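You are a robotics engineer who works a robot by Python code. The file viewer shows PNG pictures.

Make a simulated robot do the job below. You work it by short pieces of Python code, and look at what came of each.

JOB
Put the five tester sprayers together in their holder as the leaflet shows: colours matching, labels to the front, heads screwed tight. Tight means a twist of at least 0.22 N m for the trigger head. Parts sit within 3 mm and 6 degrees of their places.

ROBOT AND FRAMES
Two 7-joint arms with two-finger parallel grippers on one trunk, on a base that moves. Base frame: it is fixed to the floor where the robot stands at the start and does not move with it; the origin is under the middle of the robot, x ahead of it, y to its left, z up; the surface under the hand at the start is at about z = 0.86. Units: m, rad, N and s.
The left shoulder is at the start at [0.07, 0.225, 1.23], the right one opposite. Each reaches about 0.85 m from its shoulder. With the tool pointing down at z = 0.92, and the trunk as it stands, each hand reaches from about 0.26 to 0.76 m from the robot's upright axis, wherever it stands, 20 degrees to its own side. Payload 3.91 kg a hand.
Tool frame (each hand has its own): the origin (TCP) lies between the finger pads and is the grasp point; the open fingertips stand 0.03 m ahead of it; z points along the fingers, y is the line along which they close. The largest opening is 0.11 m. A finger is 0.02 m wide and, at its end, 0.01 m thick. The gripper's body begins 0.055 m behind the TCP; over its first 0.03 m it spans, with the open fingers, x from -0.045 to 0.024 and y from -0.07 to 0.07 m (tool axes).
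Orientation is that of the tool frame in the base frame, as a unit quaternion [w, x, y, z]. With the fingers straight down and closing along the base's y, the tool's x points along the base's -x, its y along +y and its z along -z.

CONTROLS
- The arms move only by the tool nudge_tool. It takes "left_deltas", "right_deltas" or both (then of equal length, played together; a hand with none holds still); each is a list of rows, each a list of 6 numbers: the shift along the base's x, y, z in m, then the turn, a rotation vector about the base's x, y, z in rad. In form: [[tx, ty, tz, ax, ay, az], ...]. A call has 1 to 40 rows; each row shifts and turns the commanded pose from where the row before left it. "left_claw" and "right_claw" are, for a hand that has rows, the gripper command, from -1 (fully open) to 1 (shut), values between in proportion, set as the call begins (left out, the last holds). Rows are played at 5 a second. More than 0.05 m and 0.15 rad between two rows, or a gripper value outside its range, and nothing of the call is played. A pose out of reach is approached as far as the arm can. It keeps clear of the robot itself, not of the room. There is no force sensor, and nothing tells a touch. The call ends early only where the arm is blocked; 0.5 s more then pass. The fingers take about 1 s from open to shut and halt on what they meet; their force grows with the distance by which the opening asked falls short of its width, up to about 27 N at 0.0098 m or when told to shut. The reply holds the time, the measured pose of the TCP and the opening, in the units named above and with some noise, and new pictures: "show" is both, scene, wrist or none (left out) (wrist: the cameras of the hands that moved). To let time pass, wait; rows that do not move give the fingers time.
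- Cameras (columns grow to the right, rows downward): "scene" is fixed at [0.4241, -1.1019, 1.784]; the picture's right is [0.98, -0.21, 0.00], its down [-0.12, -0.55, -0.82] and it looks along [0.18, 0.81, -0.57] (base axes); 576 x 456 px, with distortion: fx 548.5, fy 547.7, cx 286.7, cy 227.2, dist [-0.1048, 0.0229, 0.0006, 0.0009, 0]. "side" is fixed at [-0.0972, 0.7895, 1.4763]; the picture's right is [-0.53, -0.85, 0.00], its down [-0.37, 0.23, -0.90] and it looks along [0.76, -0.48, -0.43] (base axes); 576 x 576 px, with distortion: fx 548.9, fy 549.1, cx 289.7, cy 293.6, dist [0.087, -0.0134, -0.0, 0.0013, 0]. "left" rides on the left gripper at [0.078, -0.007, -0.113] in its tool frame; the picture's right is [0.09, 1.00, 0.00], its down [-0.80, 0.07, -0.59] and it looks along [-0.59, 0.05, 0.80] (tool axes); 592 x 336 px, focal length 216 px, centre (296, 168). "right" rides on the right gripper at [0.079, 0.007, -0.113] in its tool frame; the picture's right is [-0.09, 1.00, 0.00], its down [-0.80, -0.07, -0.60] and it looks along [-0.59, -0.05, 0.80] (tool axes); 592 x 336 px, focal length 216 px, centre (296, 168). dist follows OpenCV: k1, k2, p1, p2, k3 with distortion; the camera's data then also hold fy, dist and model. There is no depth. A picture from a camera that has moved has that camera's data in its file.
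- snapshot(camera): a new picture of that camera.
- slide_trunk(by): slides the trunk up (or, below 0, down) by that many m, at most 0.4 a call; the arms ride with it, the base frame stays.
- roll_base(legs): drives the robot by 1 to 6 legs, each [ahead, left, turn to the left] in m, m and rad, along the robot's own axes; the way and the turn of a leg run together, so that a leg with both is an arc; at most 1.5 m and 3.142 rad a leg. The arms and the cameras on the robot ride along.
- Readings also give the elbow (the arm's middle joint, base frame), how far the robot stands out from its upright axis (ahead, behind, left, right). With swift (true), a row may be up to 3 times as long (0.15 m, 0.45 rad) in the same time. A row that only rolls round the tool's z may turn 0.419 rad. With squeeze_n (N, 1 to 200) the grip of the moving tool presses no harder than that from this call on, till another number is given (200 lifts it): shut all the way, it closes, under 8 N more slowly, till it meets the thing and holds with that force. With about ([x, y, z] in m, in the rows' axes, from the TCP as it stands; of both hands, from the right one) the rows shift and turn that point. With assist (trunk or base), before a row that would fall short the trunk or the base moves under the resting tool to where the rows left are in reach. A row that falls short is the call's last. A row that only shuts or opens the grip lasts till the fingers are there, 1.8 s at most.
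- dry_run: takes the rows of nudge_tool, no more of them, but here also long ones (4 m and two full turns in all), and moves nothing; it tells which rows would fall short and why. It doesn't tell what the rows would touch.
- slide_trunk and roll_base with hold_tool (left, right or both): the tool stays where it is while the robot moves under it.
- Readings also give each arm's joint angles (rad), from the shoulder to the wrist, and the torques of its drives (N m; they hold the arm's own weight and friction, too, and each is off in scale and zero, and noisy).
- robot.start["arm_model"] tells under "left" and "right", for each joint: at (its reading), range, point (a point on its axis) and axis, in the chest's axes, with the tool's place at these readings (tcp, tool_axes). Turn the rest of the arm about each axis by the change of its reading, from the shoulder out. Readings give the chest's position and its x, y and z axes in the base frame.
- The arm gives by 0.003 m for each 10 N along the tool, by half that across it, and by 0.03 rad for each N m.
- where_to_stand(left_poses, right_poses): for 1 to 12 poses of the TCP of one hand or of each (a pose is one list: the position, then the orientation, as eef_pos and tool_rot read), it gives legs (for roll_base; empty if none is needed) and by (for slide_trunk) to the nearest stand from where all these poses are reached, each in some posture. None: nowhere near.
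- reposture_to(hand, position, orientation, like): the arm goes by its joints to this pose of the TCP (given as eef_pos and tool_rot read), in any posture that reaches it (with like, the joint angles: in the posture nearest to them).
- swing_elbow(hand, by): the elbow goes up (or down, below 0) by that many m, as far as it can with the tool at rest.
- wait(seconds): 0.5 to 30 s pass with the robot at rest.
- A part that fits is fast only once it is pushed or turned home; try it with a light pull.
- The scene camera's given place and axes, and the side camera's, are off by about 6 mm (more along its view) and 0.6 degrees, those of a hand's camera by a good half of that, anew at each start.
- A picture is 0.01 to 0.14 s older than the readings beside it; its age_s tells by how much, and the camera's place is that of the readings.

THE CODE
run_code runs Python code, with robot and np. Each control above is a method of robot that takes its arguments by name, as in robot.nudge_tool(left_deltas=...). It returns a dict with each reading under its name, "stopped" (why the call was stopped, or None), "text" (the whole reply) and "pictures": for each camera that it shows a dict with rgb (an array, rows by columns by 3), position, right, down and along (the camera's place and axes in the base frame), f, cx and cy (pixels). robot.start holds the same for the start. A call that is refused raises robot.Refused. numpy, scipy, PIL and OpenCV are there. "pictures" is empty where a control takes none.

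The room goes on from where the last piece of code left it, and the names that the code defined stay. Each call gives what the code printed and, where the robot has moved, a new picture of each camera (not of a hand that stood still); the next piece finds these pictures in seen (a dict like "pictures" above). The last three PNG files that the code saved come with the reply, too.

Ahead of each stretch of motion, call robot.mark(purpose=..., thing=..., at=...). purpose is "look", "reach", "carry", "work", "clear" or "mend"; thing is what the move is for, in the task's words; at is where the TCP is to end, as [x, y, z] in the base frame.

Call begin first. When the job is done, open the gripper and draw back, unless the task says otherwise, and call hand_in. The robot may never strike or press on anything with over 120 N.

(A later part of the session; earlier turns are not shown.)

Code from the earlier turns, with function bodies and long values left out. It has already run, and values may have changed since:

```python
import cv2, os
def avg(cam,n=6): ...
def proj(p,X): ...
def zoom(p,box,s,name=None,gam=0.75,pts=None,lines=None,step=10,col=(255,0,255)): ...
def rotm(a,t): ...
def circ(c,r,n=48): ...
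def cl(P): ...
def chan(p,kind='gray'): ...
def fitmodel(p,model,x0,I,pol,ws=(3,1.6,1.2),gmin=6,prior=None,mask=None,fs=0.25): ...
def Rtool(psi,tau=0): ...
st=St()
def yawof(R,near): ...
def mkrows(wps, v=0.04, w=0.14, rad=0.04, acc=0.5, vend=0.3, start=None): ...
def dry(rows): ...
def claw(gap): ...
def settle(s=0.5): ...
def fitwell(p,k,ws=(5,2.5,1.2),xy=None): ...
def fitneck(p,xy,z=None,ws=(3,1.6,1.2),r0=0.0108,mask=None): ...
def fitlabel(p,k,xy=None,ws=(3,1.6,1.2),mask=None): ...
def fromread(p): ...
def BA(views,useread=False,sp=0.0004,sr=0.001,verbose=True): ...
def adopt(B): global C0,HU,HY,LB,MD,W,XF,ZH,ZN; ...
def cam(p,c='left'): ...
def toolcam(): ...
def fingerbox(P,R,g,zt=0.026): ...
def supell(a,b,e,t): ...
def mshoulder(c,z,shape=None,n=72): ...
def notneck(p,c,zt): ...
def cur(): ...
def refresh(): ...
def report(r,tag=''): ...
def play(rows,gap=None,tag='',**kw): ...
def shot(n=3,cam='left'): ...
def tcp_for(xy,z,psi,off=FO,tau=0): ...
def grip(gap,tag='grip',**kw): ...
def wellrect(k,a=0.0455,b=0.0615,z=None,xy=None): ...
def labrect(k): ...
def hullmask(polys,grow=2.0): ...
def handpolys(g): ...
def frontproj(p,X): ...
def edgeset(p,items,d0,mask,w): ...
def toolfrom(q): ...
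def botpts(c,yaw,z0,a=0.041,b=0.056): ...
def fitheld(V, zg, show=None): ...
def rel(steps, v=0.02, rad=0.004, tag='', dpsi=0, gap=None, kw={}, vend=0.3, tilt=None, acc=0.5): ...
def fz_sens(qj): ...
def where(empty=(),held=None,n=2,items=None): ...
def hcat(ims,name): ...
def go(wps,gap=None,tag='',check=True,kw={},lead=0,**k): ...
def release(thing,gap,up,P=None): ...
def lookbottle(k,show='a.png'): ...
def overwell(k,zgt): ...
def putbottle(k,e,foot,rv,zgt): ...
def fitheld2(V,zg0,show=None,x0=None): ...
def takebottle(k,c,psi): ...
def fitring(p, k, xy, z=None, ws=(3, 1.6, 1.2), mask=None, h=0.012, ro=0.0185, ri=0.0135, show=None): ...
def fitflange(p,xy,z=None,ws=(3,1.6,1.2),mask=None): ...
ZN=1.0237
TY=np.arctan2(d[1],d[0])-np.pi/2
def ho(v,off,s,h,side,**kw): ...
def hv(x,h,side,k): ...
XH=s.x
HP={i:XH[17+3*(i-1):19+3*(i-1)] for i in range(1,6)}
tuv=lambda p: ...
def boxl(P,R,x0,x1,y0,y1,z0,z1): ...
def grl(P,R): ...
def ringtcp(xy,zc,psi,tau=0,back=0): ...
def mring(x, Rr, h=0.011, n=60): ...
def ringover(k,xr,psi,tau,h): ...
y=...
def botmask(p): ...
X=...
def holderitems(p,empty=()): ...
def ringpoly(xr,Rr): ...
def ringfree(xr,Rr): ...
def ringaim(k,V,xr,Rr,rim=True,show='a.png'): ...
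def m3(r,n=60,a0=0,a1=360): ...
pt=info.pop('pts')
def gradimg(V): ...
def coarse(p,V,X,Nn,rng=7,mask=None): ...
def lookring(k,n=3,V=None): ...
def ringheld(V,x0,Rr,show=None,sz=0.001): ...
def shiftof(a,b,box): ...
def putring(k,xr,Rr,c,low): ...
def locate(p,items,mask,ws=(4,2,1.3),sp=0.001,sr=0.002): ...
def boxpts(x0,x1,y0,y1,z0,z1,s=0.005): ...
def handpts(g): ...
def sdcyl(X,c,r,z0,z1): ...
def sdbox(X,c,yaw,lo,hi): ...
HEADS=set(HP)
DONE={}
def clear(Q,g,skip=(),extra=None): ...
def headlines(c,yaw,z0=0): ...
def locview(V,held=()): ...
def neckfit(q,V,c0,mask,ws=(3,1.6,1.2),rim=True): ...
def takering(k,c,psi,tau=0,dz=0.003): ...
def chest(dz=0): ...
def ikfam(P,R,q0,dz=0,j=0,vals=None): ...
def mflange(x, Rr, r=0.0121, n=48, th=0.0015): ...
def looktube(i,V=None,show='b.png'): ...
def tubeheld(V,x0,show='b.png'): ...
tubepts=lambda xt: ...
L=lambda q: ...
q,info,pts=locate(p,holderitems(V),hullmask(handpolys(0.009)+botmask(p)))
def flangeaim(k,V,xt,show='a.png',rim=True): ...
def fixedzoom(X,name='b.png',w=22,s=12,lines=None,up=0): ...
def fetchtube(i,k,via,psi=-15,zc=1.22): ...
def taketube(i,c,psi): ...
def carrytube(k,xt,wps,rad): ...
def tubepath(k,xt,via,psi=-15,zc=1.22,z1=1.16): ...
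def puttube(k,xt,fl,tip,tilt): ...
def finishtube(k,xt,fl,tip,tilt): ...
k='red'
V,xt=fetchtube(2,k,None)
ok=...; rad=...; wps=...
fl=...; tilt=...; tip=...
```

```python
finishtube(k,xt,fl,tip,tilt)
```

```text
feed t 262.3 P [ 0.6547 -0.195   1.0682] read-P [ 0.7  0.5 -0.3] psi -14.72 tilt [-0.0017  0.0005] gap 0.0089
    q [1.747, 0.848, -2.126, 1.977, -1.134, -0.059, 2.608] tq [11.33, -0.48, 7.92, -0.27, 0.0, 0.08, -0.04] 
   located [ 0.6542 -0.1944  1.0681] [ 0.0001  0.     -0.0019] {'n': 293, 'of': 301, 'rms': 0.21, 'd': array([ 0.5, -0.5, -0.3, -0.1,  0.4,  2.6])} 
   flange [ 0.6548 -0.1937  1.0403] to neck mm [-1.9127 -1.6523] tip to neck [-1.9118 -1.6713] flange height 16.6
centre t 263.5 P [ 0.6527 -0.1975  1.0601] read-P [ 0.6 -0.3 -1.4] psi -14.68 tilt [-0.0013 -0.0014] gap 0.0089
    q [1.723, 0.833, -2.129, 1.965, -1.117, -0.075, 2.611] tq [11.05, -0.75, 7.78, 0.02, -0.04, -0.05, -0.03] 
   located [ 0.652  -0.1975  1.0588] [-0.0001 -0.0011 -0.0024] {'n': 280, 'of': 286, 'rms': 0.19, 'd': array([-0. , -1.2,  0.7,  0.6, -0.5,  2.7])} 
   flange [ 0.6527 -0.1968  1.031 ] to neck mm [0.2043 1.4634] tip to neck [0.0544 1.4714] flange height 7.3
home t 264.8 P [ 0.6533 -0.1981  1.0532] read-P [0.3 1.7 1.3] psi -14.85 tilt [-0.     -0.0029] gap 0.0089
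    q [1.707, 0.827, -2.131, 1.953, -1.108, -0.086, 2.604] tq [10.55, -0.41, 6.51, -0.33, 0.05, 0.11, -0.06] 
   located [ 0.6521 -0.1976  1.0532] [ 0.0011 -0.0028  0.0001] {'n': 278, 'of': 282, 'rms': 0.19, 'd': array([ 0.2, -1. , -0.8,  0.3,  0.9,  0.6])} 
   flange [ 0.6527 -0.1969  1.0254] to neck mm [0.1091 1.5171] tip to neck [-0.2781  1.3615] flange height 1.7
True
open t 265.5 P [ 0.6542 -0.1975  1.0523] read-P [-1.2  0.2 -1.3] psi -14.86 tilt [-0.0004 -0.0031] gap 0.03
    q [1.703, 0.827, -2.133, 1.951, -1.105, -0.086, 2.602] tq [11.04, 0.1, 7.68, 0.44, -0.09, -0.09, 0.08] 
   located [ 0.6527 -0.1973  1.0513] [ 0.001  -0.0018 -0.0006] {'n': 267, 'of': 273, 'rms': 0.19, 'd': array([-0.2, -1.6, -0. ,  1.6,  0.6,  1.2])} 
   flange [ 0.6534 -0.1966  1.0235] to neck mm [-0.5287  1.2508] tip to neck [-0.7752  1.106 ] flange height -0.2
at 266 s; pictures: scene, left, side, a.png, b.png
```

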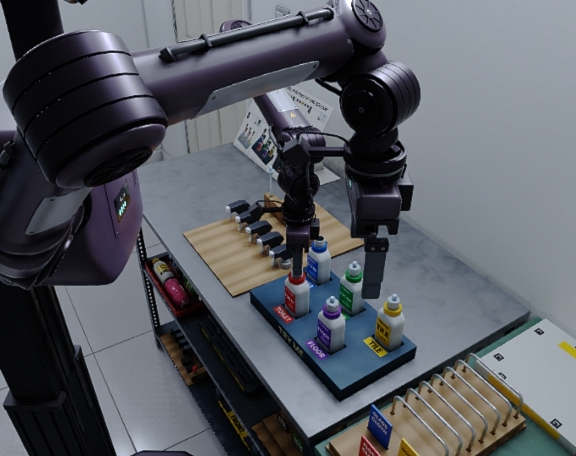

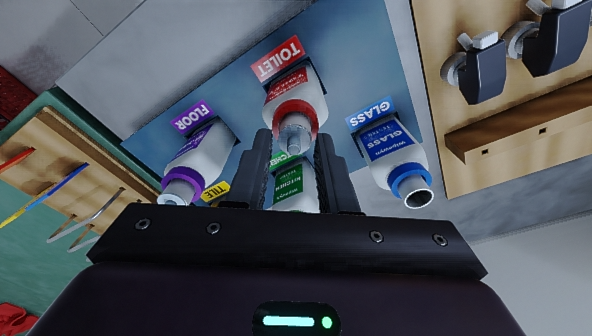

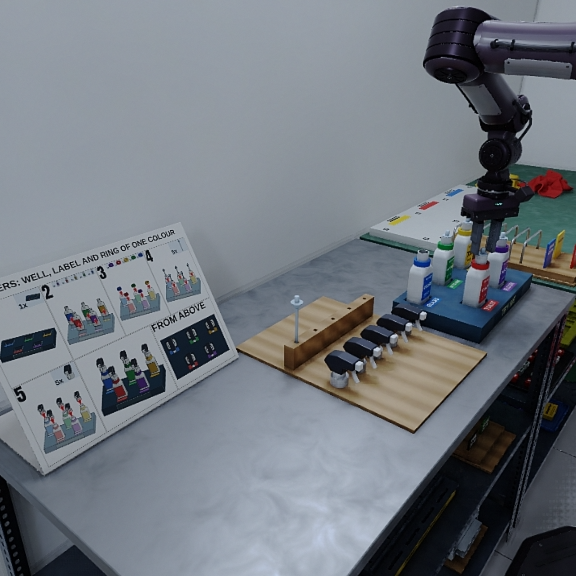

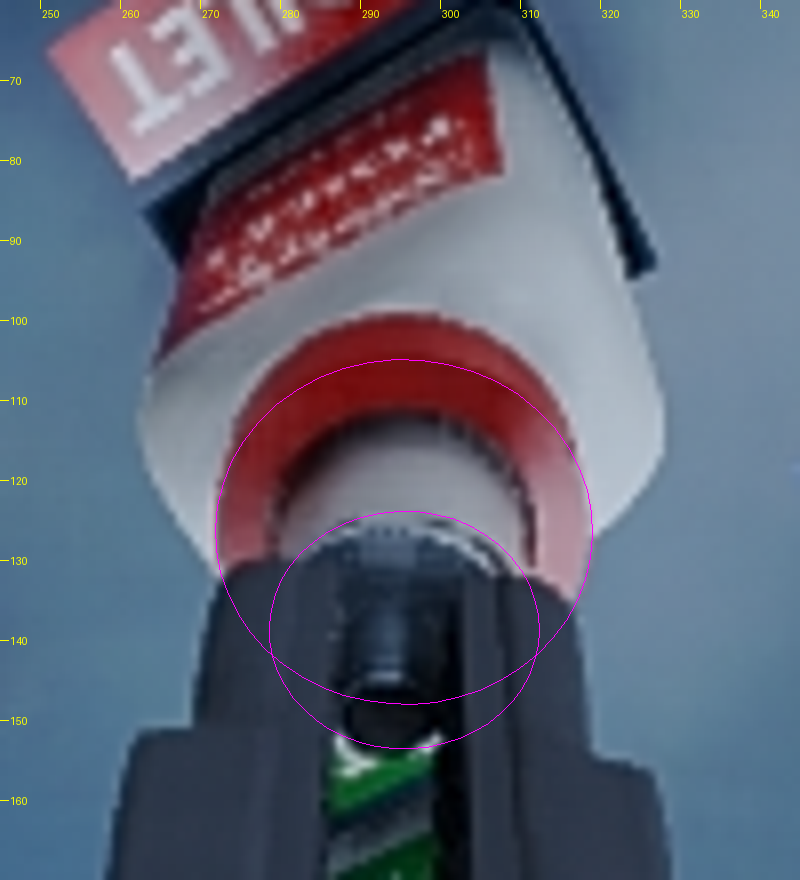

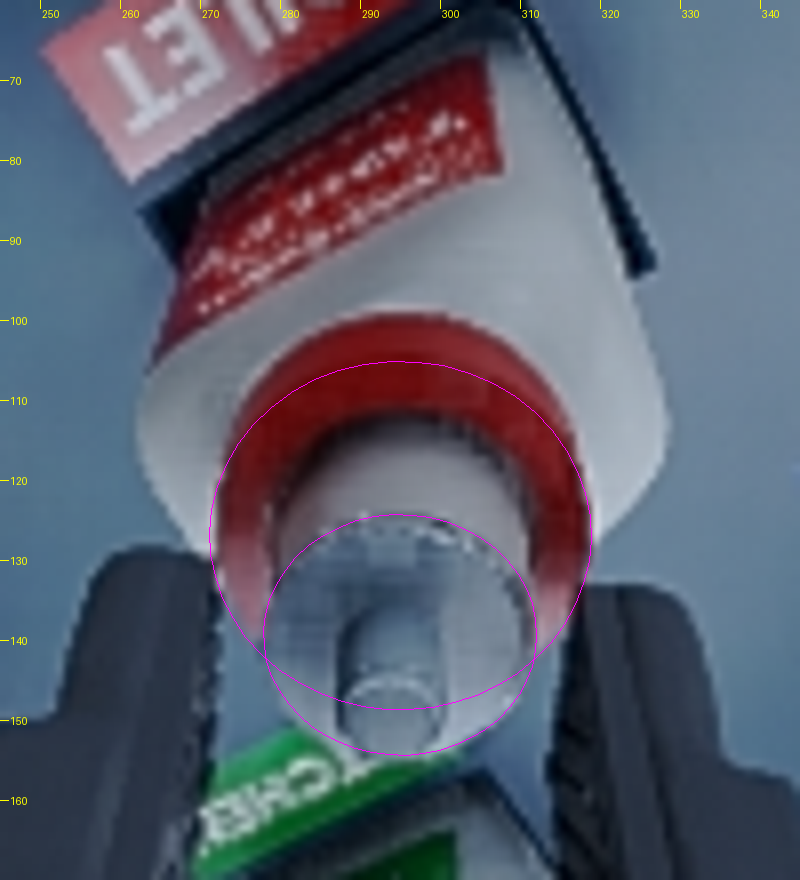

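```python
k='blue'; V,xt=fetchtube(1,k,None)
for via,z1 in (([(0.72,0.05,1.16),(0.728,-0.04,1.212)],1.13),([(0.715,0.03,1.145),(0.728,-0.045,1.212)],1.128),([(0.70,0.02,1.135),(0.715,-0.045,1.212)],1.126),([(0.69,0.0,1.13),(0.70,-0.05,1.21)],1.126)):
    wps,rad,ok=tubepath(k,xt,via,zc=1.212,z1=z1)
    if ok: break
if ok: fl,tip,tilt=carrytube(k,xt,wps,rad)
```

```text
{'red': np.float64(0.7), 'T1': np.float64(18.4)}
to tube t 269.3 P [0.6846 0.2794 1.0649] read-P [ 0.4 -1.1 -1.1] psi -14.82 tilt [0.0005 0.0004] gap 0.03
    q [1.667, 1.461, -2.1, 1.016, -1.197, 0.23, 1.119] tq [6.68, -1.17, 6.88, -1.49, -0.03, -0.13, 0.07] 
wait t 269.8 P [0.6851 0.278  1.064 ] read-P [ 1.3  0.4 -0.4] psi -14.85 tilt [0.0029 0.0006] gap 0.03
    q [1.665, 1.461, -2.1, 1.019, -1.196, 0.229, 1.122] tq [6.96, -0.82, 6.9, -1.67, -0.14, -0.03, -0.04] 
tube 1 [0.6887 0.2758 1.0125 0.0116] vs map [0.5365 0.6186] {'n': 47, 'of': 48, 'rms': 0.25}
down t 271.9 P [0.6898 0.2726 1.0382] read-P [-0.4  0.2 -0.5] psi -14.67 tilt [0.0012 0.0003] gap 0.03
    q [1.578, 1.417, -2.114, 1.004, -1.103, 0.276, 1.176] tq [7.12, 0.4, 6.37, -1.87, -0.11, -0.05, 0.01] 
grip t 274.2 P [0.6888 0.2717 1.0386] read-P [ 0.7  1.2 -0.7] psi -14.84 tilt [-0.0019  0.0015] gap 0.0087
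    q [1.573, 1.414, -2.112, 0.997, -1.105, 0.283, 1.173] tq [6.77, -0.4, 6.36, -2.09, -0.02, 0.39, 0.01] 
   expected [0.0015 0.003  0.0256]
   flange in hand [0.0016 0.0009 0.0256] {'n': 29, 'of': 120, 'rms': 0.26}
18 None {'blue': np.float64(13.0)}
carry t 278.8 P [ 0.7349 -0.0975  1.202 ] read-P [-1.3 -1.2 -0. ] psi -15.30 tilt [-0.0008  0.0051] gap 0.0087
    q [2.147, 1.009, -2.194, 1.799, -1.388, 0.26, 2.236] tq [10.78, -2.96, 8.57, -1.9, -0.13, 0.0, 0.02] 
wait t 279.4 P [ 0.7346 -0.0973  1.202 ] read-P [-1.3 -1.2 -0. ] psi -15.30 tilt [-0.0009  0.005 ] gap 0.0087
    q [2.147, 1.011, -2.194, 1.799, -1.388, 0.26, 2.234] tq [10.94, -3.94, 8.59, -1.91, -0.07, 0.02, 0.02] 
   located [ 0.7334 -0.098   1.2016] [-0.0007  0.0067 -0.001 ] {'n': 276, 'of': 297, 'rms': 0.18, 'd': array([-0.8, -0.8, -0.3,  1.7, -0.7,  0.8])} 
   flange [ 0.732  -0.0968  1.176 ] to neck mm [0.3157 1.0986] tip to neck [1.2627 1.193 ] flange height 152.3
at 279 s; pictures: scene, left, side, b.png, a.png
```

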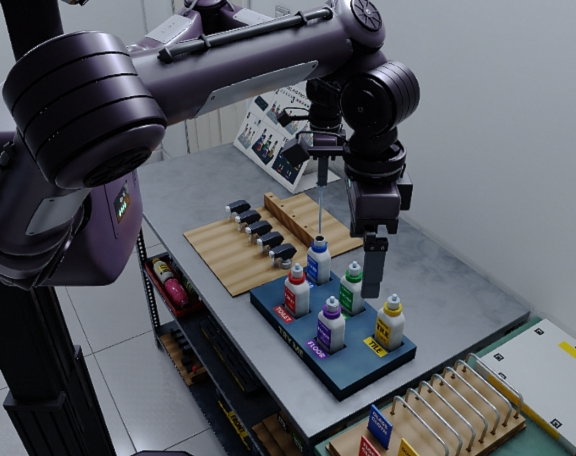

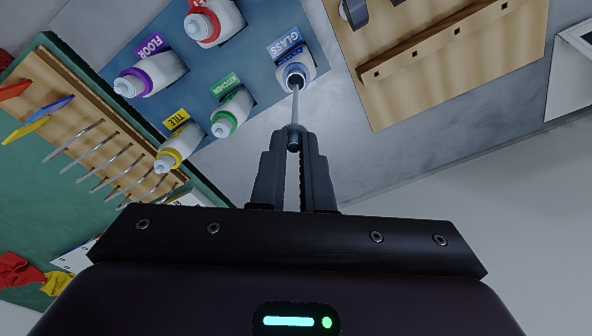

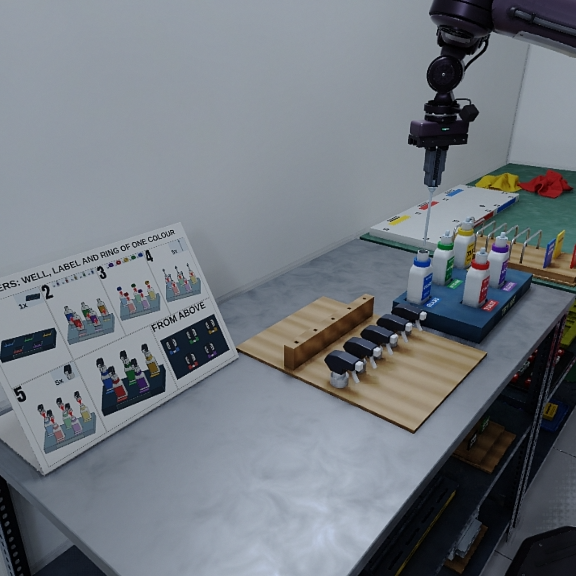

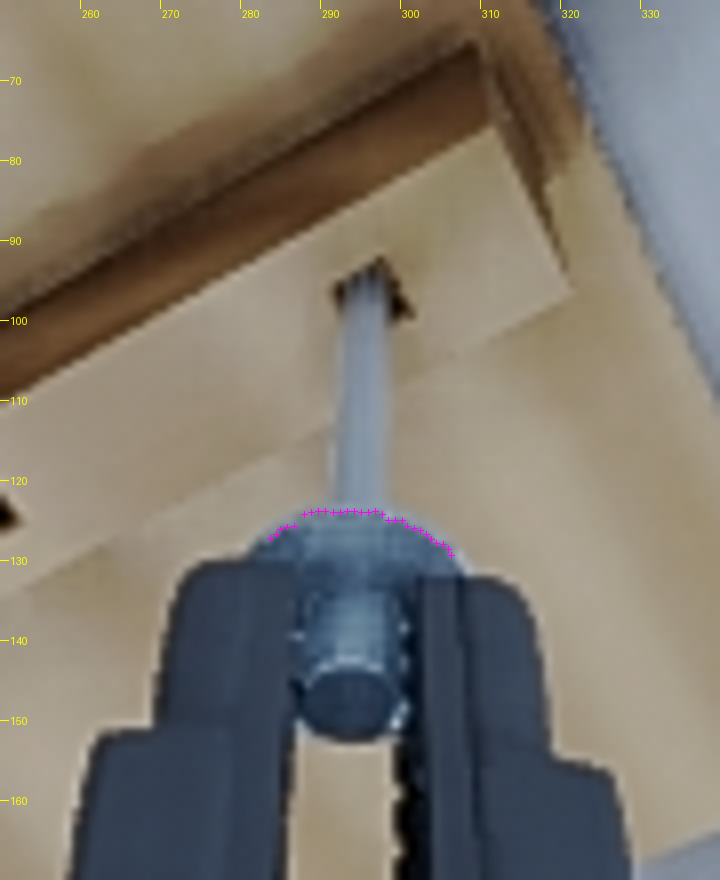

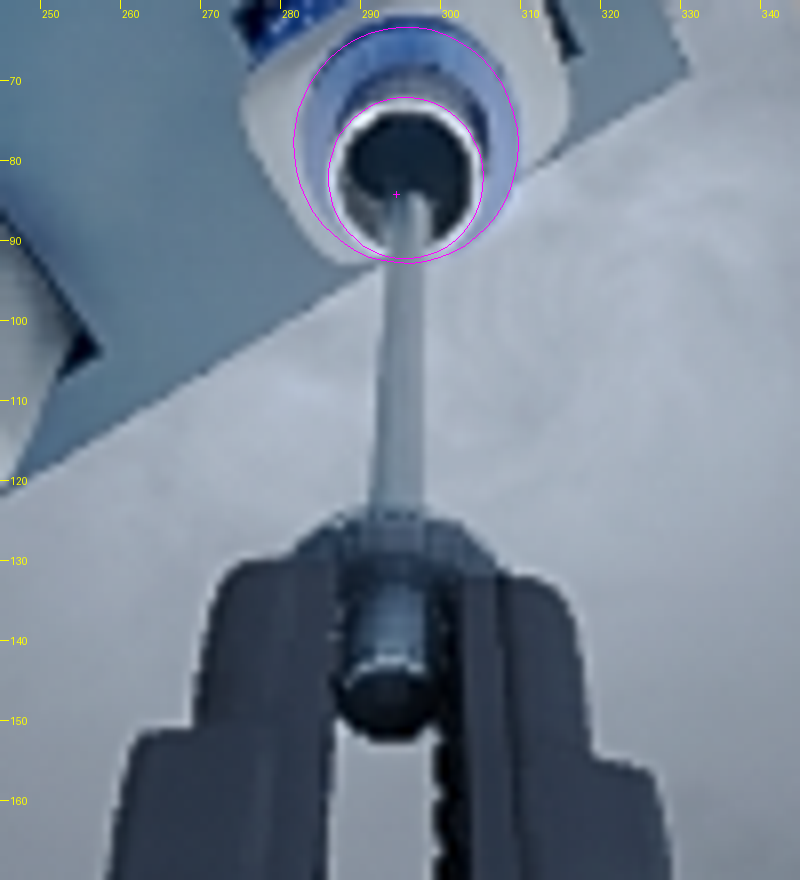

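```python
finishtube(k,xt,fl,tip,tilt)
S=avg('side',8)
zoom(S,(0,330,240,480),5,'c.png',gam=1.0)
```

```text
feed t 282.2 P [ 0.7353 -0.0972  1.0657] read-P [0.3 0.3 0.2] psi -15.27 tilt [-0.003  -0.0026] gap 0.0087
    q [1.803, 0.976, -2.211, 1.7, -1.108, 0.068, 2.213] tq [11.31, -1.05, 8.06, -0.64, 0.0, -0.1, 0.06] 
   located [ 0.7346 -0.0965  1.0663] [-0.0019 -0.0016 -0.0011] {'n': 253, 'of': 253, 'rms': 0.18, 'd': array([ 0.6, -0.1, -0.9,  1.1,  0. ,  1.4])} 
   flange [ 0.7333 -0.0953  1.0407] to neck mm [-1.0651 -0.4202] tip to neck [-1.295  -0.1477] flange height 17.0
home t 283.9 P [ 0.7349 -0.0962  1.0527] read-P [ 0.4 -1.8 -0.1] psi -15.28 tilt [-0.0041 -0.002 ] gap 0.0087
    q [1.703, 0.979, -2.138, 1.665, -1.105, 0.03, 2.187] tq [9.89, -1.24, 6.91, -1.06, -0.05, 0.01, -0.03] 
   located [ 0.734  -0.0967  1.0517] [-0.0036 -0.0016 -0.0009] {'n': 235, 'of': 235, 'rms': 0.16, 'd': array([-0.7, -1.1,  0.4,  0.5, -0.2,  1. ])} 
   flange [ 0.7328 -0.0956  1.0261] to neck mm [-0.5099 -0.1126] tip to neck [-0.7379  0.3884] flange height 2.4
True
open t 284.6 P [ 0.7334 -0.0966  1.0506] read-P [ 0.8 -1.5 -0.7] psi -15.26 tilt [-0.0024 -0.0012] gap 0.0298
    q [1.7, 0.979, -2.14, 1.665, -1.101, 0.026, 2.187] tq [11.41, -0.07, 7.9, -0.4, 0.03, -0.07, 0.06] 
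   located [ 0.7331 -0.0969  1.0501] [-0.0031 -0.0007 -0.001 ] {'n': 224, 'of': 227, 'rms': 0.15, 'd': array([-0.2, -0.6,  0.1,  0.4, -1.2,  0.6])} 
   flange [ 0.7319 -0.0958  1.0245] to neck mm [0.4067 0.077 ] tip to neck [0.3035 0.51  ] flange height 0.8
at 285 s; pictures: scene, left, side, a.png, b.png, c.png
```

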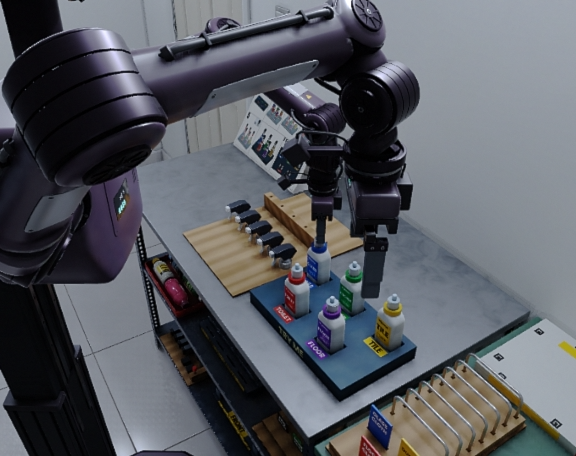

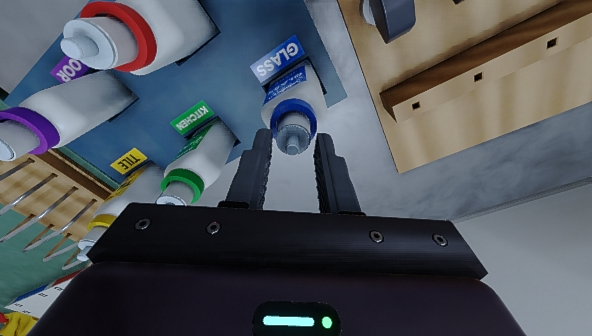

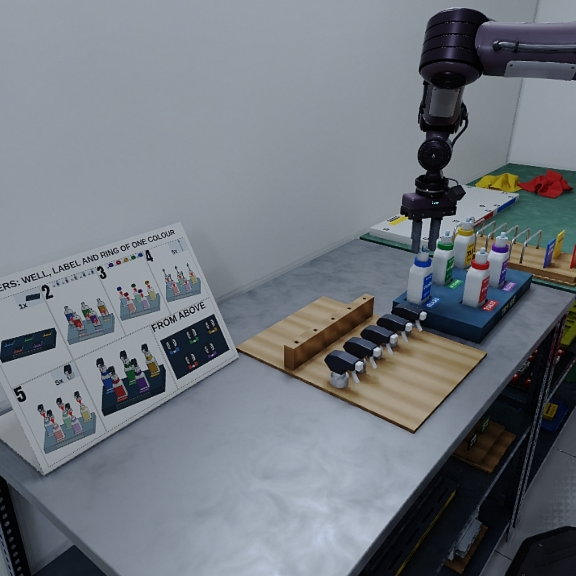

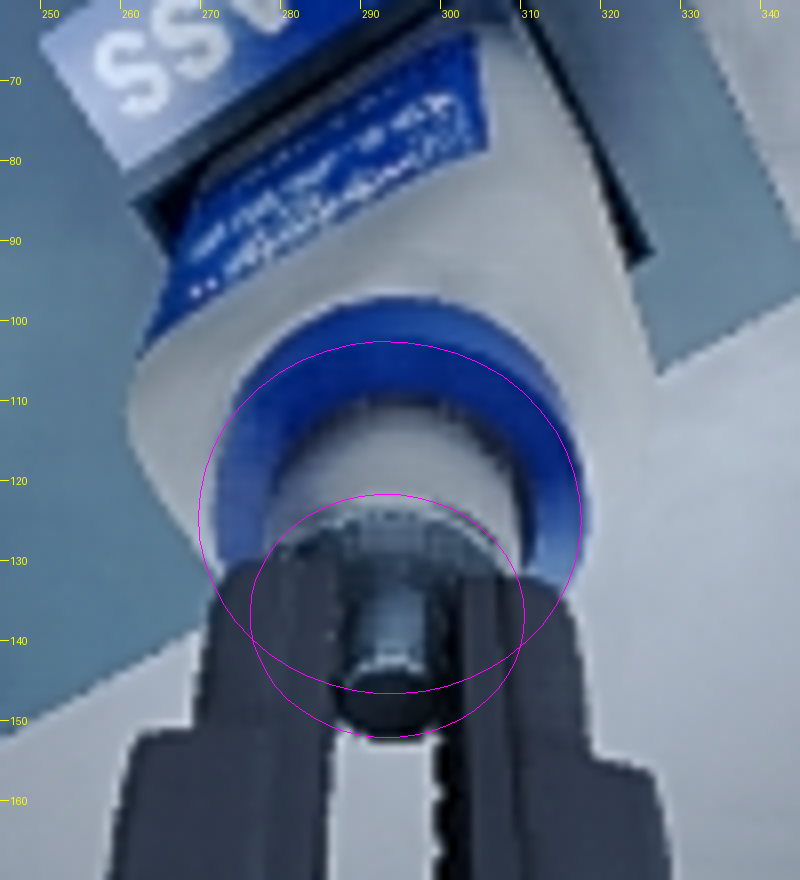

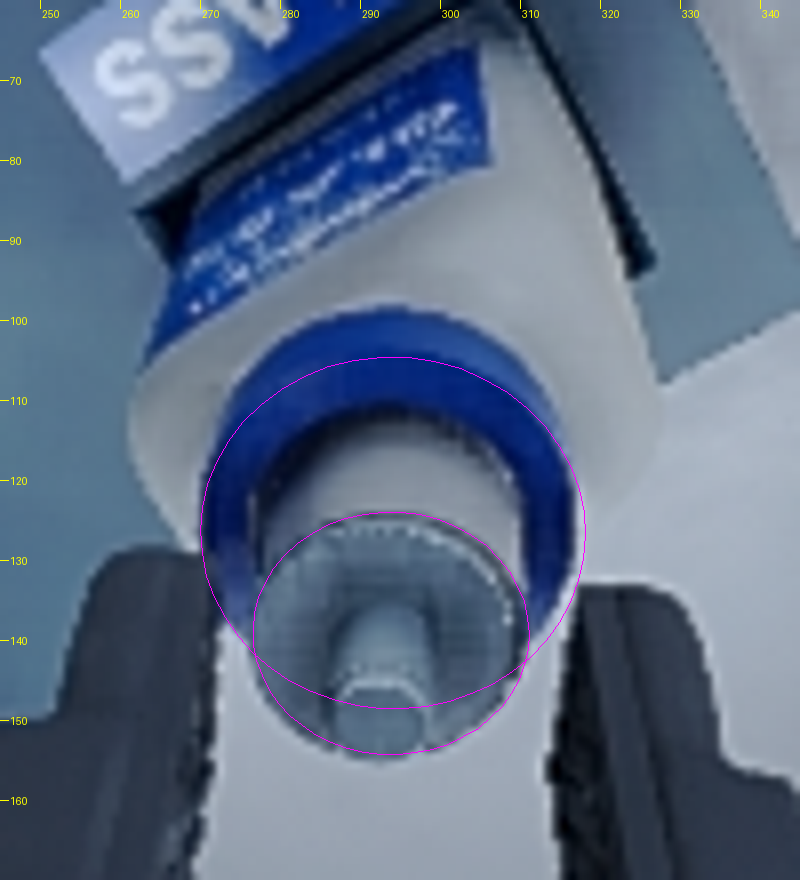

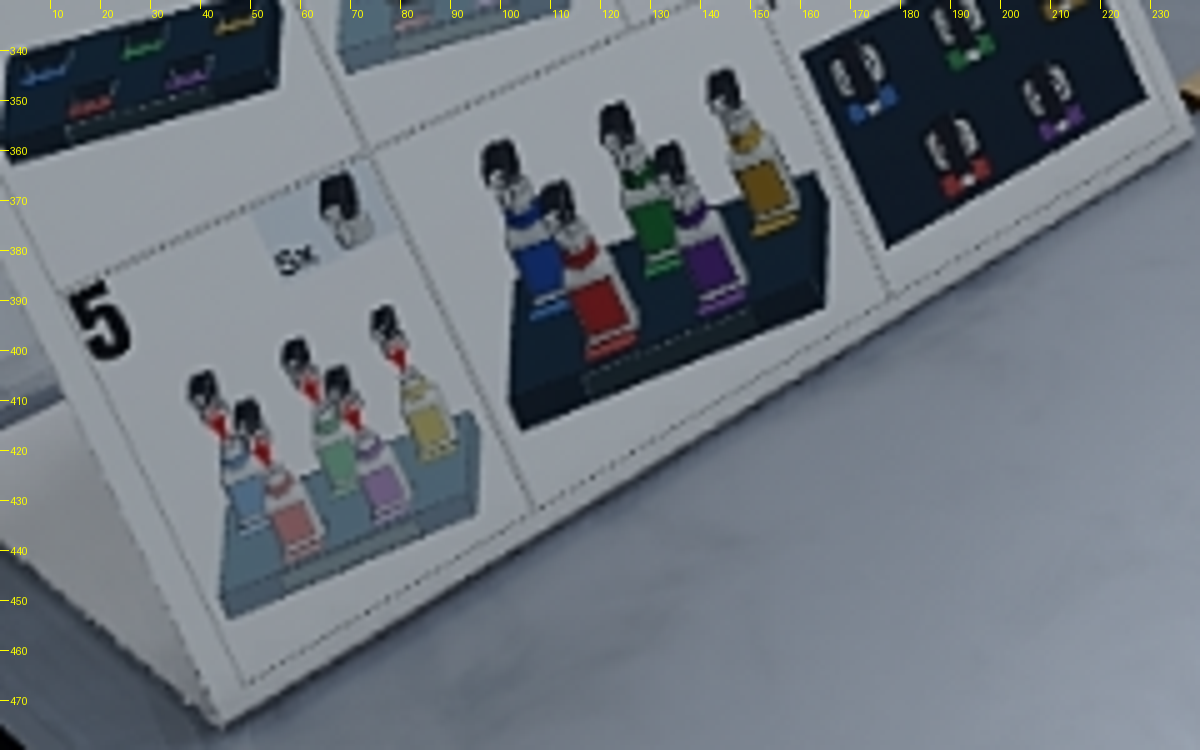

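```python
print(XH, HP, HEADS)
P=cur()[0]; i=5; psi=TY; ZHG=0.932
t=tcp_for(HP[i],ZHG+0.042,psi); g=tcp_for(HP[i],ZHG,psi)
wps=[(P[0],P[1],1.098,st.psi),(t[0],t[1],1.085,psi),t]
rows,Q=mkrows(wps+[g],rad=[0.025,0.04,0.01],acc=0.3); print(len(rows),dry(rows),clear(Q,0.042))
```

```text
[ 0.0356  0.9352  0.0357  0.9216  0.0141  0.9171  0.0119  0.901  -0.0119  0.903  -0.0281  0.9184 -0.02    0.9356  0.0002  0.9385  0.0224  0.5881  0.2407
  0.3254  0.6082  0.1812  0.326   0.6287  0.122   0.319   0.6491  0.0625  0.3248  0.6693  0.0035  0.3291] {1: array([0.59  , 0.2414]), 2: array([0.6101, 0.1819]), 3: array([0.6306, 0.1226]), 4: array([0.651 , 0.0632]), 5: array([0.6712, 0.0041])} {1, 2, 3, 4, 5}
10 None {'H5': np.float64(4.4), 'blue': np.float64(7.7), 'H4': np.float64(13.5)}
at 285 s; pictures: scene, side
```

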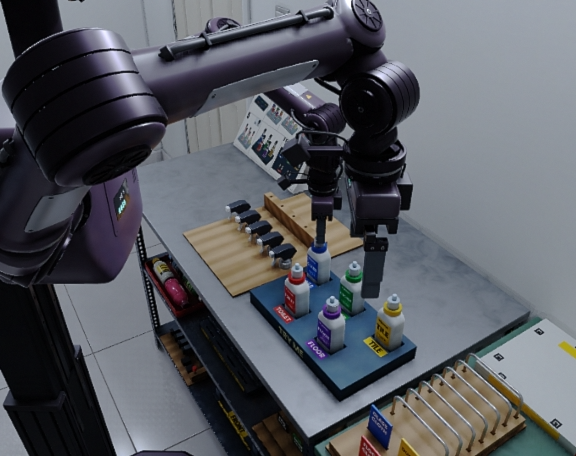

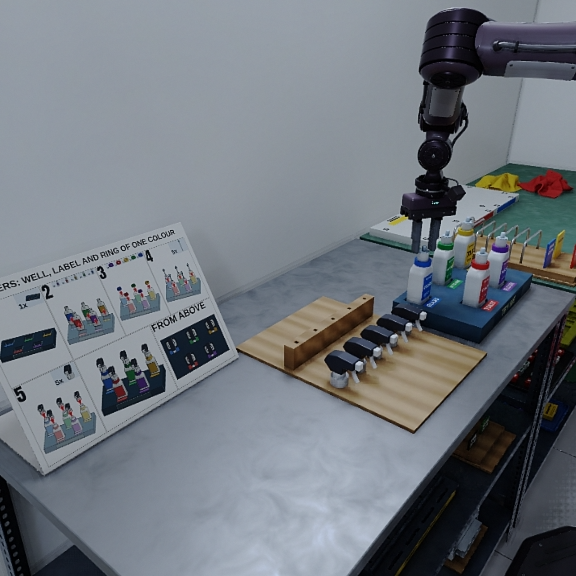

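```python
robot.mark(purpose='reach',thing='trigger head',at=[float(v) for v in g[:3]])
go(wps,gap=0.042,rad=[0.025,0.04],acc=0.3,tag='to head'); settle(0.5)
V=shot(4); p=cam(V)
L=[proj(p,l) for l in headlines(HP[i],np.radians(TY))]+[proj(p,cl(circ([*HP[i],z],0.017))) for z in(0.872,0.895)]
zoom(p,(230,40,360,190),7,'a.png',lines=L,gam=0.6); zoom(p,(230,40,460,190),6,'b.png',gam=0.6)
```

```text
to head t 287.5 P [0.6723 0.0047 0.9733] read-P [ 0.2 -1.7 -1.7] psi 0.16 tilt [-0.0005  0.0033] gap 0.042
    q [1.506, 1.257, -2.159, 1.691, -0.927, -0.093, 2.194] tq [8.77, 1.1, 7.07, 0.22, -0.15, -0.04, 0.02] 
wait t 288.0 P [0.6722 0.0048 0.9736] read-P [ 0.2 -1.7 -1.8] psi 0.17 tilt [-0.0007  0.003 ] gap 0.042
    q [1.506, 1.257, -2.159, 1.691, -0.927, -0.093, 2.194] tq [8.8, 0.79, 7.13, 0.18, -0.12, 0.05, 0.03]
at 288 s; pictures: scene, left, side, a.png, b.png
```

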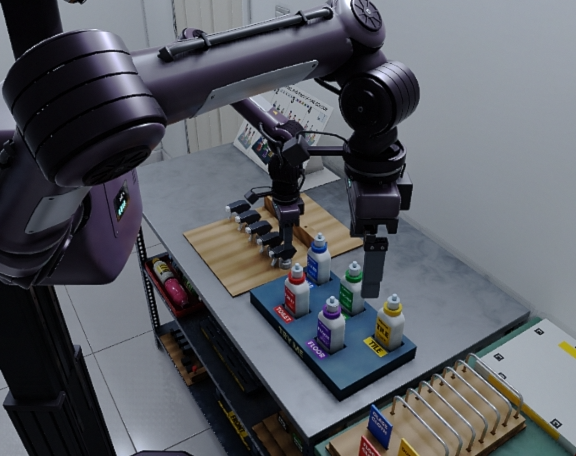

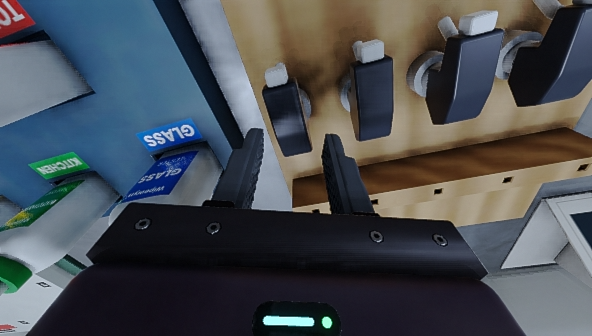

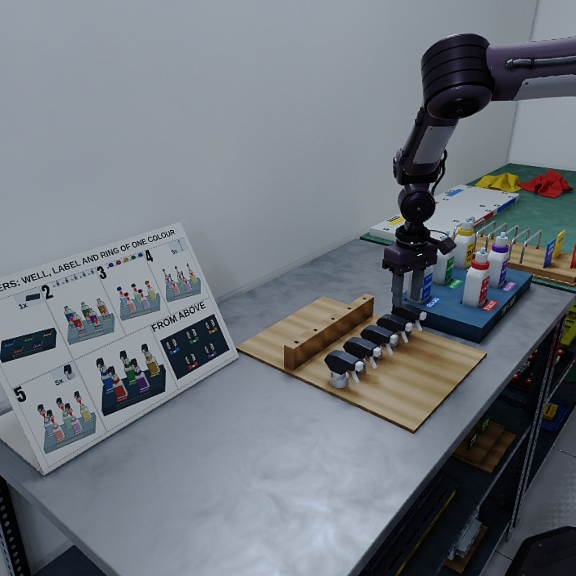

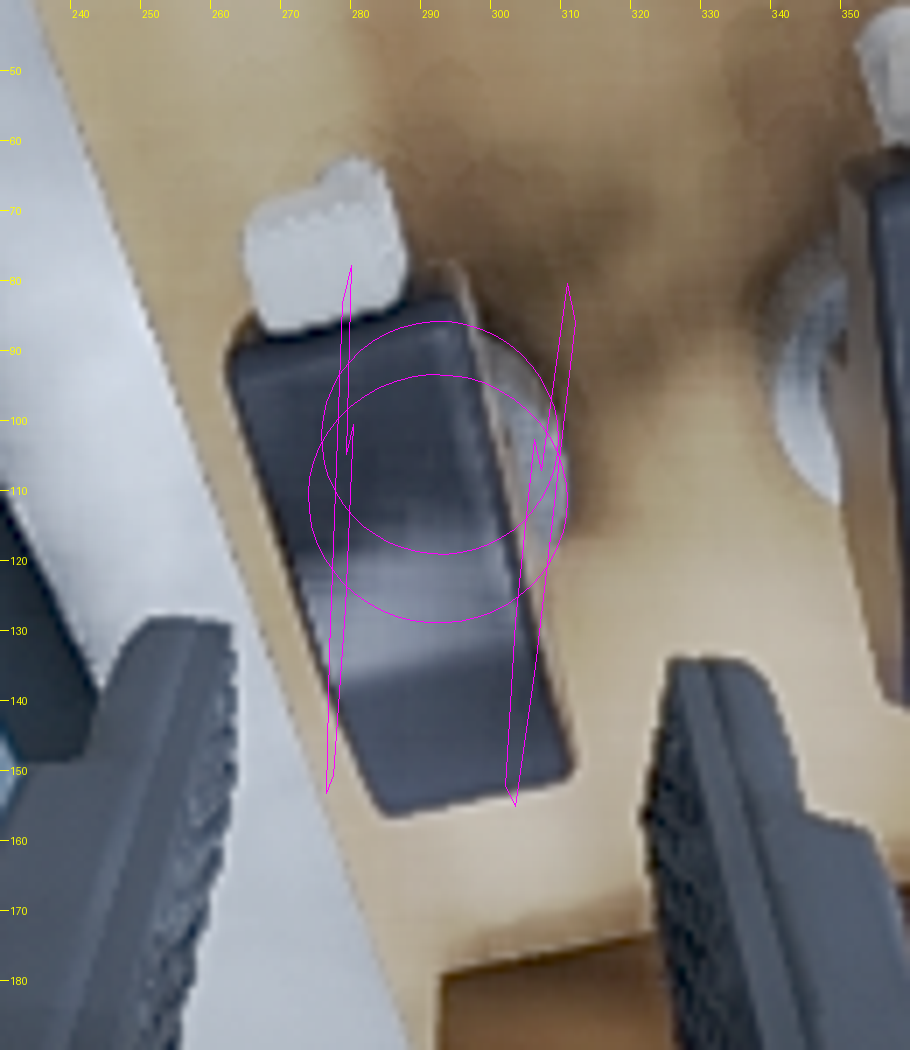

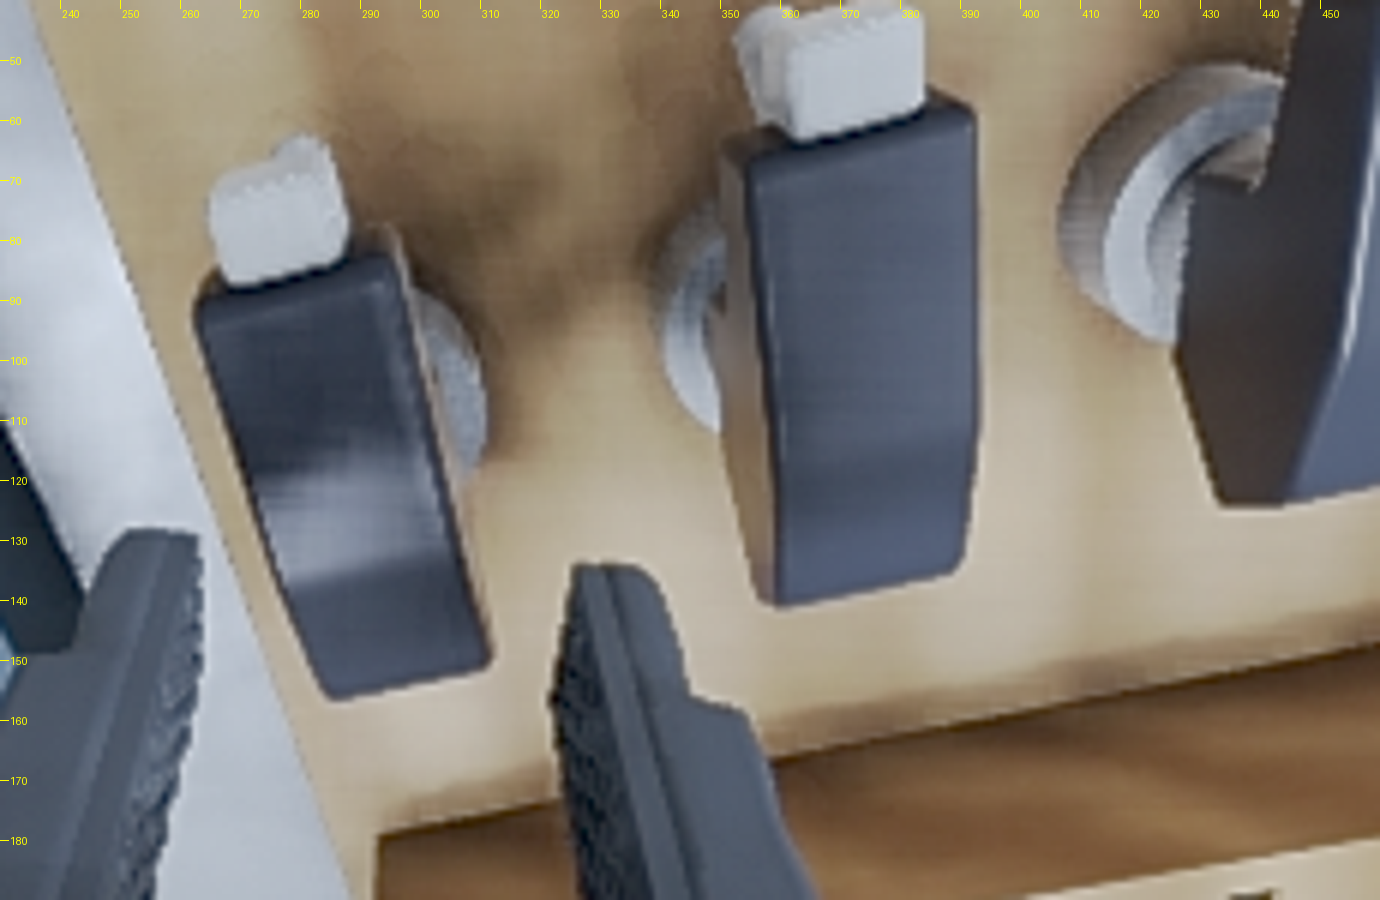

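```python
TYD=np.degrees(TY)
Z00=0.872
PROF=XH[:16].reshape(-1,2)-[0,Z00]   # s forward, height above collar bottom
def headpts(prof,w=0.0112): return np.array([[s,sd*w,-h] for s,h in prof for sd in(1,-1)])   # head axes: x nozzle, z down, origin collar bottom
def headR(yaw): return Rtool(yaw)   # nozzle along tool +x when psi=yaw
def hulledges(p,X,n=8):
    uv=proj(p,X); h=cv2.convexHull(uv.astype(np.float32),returnPoints=False)[:,0]; c=X.mean(0); E=[]
    for a,b in zip(h,np.roll(h,-1)):
        m=max(1,int(np.linalg.norm(uv[a]-uv[b])/2.5))
        for t in (np.arange(m)+.5)/m:
            if 1.5<t*np.linalg.norm(uv[a]-uv[b])<np.linalg.norm(uv[a]-uv[b])-1.5: E.append((a,b,t))
    return E
def edgepts(X,E): 
    a,b,t=map(np.array,zip(*E)); return X[a]*(1-t[:,None])+X[b]*t[:,None],X[b]-X[a]
fig=[]
for j in (5,4,3):
    Rh=headR(TYD); o=np.r_[HP[j],Z00]
    L=[proj(p,l) for l in headlines(HP[j],TY)]+[proj(p,cl(circ([*HP[j],z],r))) for z,r in((0.872,0.0175),(0.891,0.0175),(0.891,0.0135))]
    u=proj(p,o+[0,0,0.04]); fig.append(zoom(p,(u[0]-40,u[1]-60,u[0]+40,u[1]+50),7,lines=L,gam=0.6))
hcat(fig,'a.png')
```

```text
at 288 s; pictures: a.png
```

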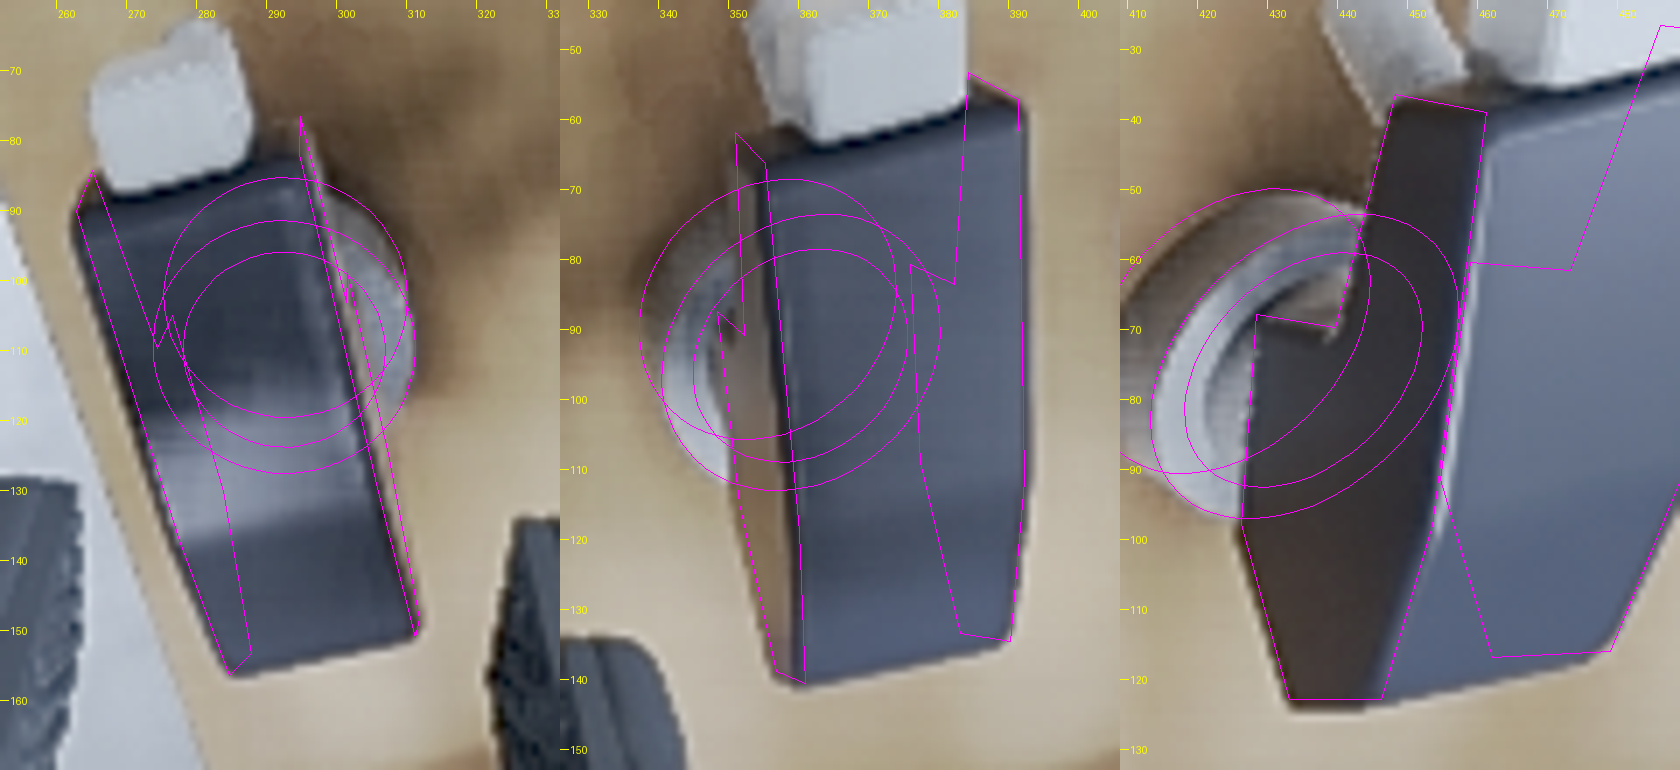

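```python
HW=0.0115
UP=np.array([PROF[i_] for i_ in (0,1,5,6,7,4)])
def hpose(x,Rb=np.eye(3)): return Rb
def headsil(p,o,Rh,mask=None,tool=False):
    X=headpts(UP,HW)@Rh.T+o; E=hulledges(p,X); a,b,t=map(np.array,zip(*E))
    # drop hull edges that span the throat, and the front, where the nozzle and trigger stand
    pa,pb=a//2,b//2
    keep=~(((pa==1)&np.isin(pb,(5,2)))|((pb==1)&np.isin(pa,(5,2)))|((pa==1)&(pb==1))|((pa==0)&(pb==0)))
    return [e for e,k_ in zip(E,keep) if k_]
def headmodel(p,o0,R0,E,ax=np.array([0,0,1.])):
    def m(x):
        Rh=rotm(ax,x[3])@R0; X=headpts(UP,HW)@Rh.T+x[:3]; Pq,T=edgepts(X,E); c=X.mean(0)
        # the front top edge, dark against the nozzle
        tt=np.linspace(0.3,0.7,8)[:,None]; F=X[0]*(1-tt)+X[1]*tt+Rh@np.array([0.0,0,0.002])
        Pq=np.vstack([Pq,F]); T=np.vstack([T,np.tile(X[1]-X[0],(8,1))]); T=T/np.linalg.norm(T,axis=1)[:,None]
        view=Pq-p['position']; N=np.cross(T,view); N/=np.linalg.norm(N,axis=1)[:,None]; N*=np.sign(((Pq-c)*N).sum(1))[:,None]
        return Pq,(T,N)
    return m
def lookhead(i,V,show='b.png',sz=0.0003):
    p=cam(V); o=np.r_[HP[i],Z00]; R0=headR(TYD); hm=hullmask(handpolys(st.r['left_finger_gap']),1.5)
    E=headsil(p,o,R0); m=headmodel(p,o,R0,E)
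    x,info=fitmodel(p,m,np.r_[o,0],chan(V),1,ws=(3,1.6,1.2),gmin=5,prior=[1,1,sz,1],mask=hm); pt=info.pop('pts')
    print('head',i,x[:3],'vs map',(x[:3]-o)*1000,'yaw',TYD+np.degrees(x[3]),info)
    u=proj(p,o+[0,0,0.04]); im=zoom(p,(u[0]-40,u[1]-60,u[0]+40,u[1]+50),7,show,pts=pt,gam=0.6)
    return x,im
res={j:lookhead(j,V,None) for j in(5,4,3)}; hcat([r_[1] for r_ in res.values()],'a.png')
```

```text
head 5 [0.6712 0.0032 0.8734] vs map [-0.0323 -0.9186  1.4389] yaw 18.719654528696246 {'n': 40, 'of': 49, 'rms': 0.23}
head 4 [0.6506 0.0623 0.8744] vs map [-0.4432 -0.8255  2.4075] yaw 18.09153120443302 {'n': 52, 'of': 53, 'rms': 0.24}
head 3 [0.6306 0.1215 0.8742] vs map [-0.0584 -1.1534  2.151 ] yaw 17.46590820791744 {'n': 52, 'of': 66, 'rms': 0.29}
at 288 s; pictures: a.png
```

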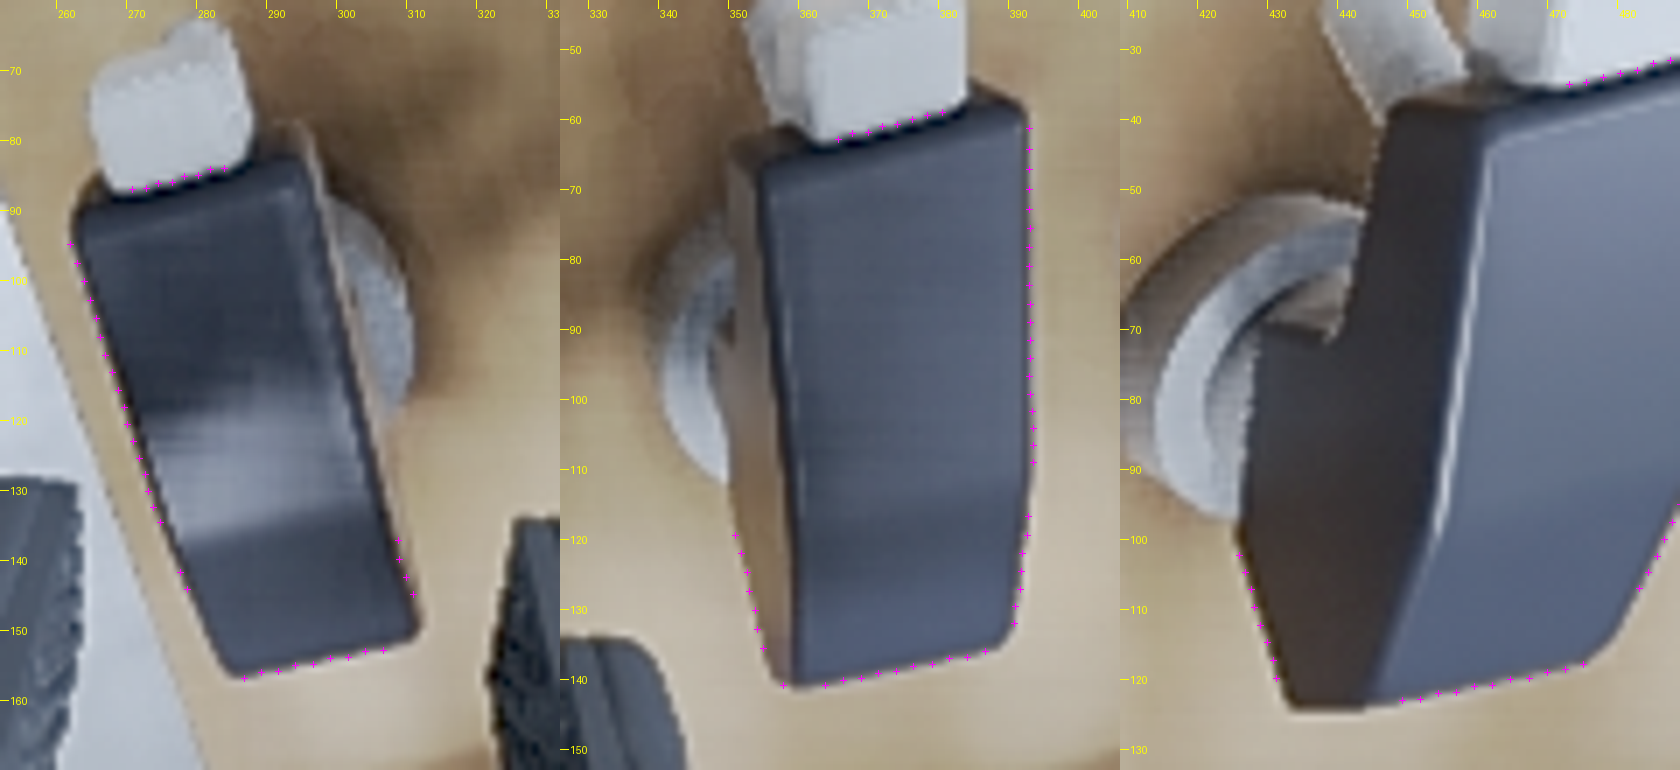

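```python
def collarmodel(y,heads):
    s0,ro,ri,h=y; out=[]
    for j,x in heads.items():
        Rh=rotm([0,0,1.],x[3])@headR(TYD); o=x[:3]+Rh@[s0,0,0]
        t=np.radians(np.arange(0,360,4)); oo=np.c_[np.cos(t),np.sin(t),0*t]; tg=np.c_[-np.sin(t),np.cos(t),0*t]
        d=p['position']-o; d[2]=0; d/=np.linalg.norm(d); near=oo@d
        for r_,z_,sel in((ro,h,np.abs(near)<2),(ri,h,np.abs(near)<2),(ro,0,near>0.2)):
            out.append((o+r_*oo[sel]+[0,0,z_],tg[sel],oo[sel]))
    return np.vstack([a[0] for a in out]),(np.vstack([a[1] for a in out]),np.vstack([a[2] for a in out]))
hs={j:res[j][0] for j in(5,4,3)}
polys=[]
for j,x in hs.items():
    Rh=rotm([0,0,1.],x[3])@headR(TYD)
    polys+=[proj(p,headpts([PROF[i_] for i_ in(0,1,2,5,6,7)],HW)@Rh.T+x[:3]),proj(p,headpts([PROF[i_] for i_ in(2,3,4,5,7)],HW)@Rh.T+x[:3])]
hm=hullmask(polys,1.5)
y,info=fitmodel(p,lambda y:collarmodel(y,hs),[0,0.017,0.0128,0.018],chan(V),0,ws=(2,1.5,1.2),gmin=5,prior=[1,1,1,1],mask=hm); pt=info.pop('pts'); print(y,info)
X,_=collarmodel(y,hs); uv=proj(p,X)
hcat([zoom(p,(290,80,320,125),14,pts=pt,gam=0.6),zoom(p,(333,68,360,118),14,pts=pt,gam=0.6),zoom(p,(402,46,447,101),14,pts=pt,gam=0.6)],'a.png')
zoom(p,(440,0,592,110),8,'b.png',gam=0.6)
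```

```text
Traceback (most recent call last):
  File "code112", line 16, in <module>
    y,info=fitmodel(p,lambda y:collarmodel(y,hs),[0,0.017,0.0128,0.018],chan(V),0,ws=(2,1.5,1.2),gmin=5,prior=[1,1,1,1],mask=hm); pt=info.pop('pts'); print(y,info)
           ~~~~~~~~^^^^^^^^^^^^^^^^^^^^^^^^^^^^^^^^^^^^^^^^^^^^^^^^^^^^^^^^^^^^^^^^^^^^^^^^^^^^^^^^^^^^^^^^^^^^^^^^^^^^^^^^^^^^^
  File "code22", line 37, in fitmodel
    s=least_squares(f,x,loss='cauchy',f_scale=max(fs,w/6),x_scale=1e-3); x=s.x
  File "code22", line 35, in f
    rr=((proj(p,model(y)[0])-tg)*n).sum(1)[ok]
         ~~~~~~~~~~~~~~~~~~~^~~
ValueError: operands could not be broadcast together with shapes (659,2) (658,2)
at 288 s; pictures: none, as the robot has not moved
```

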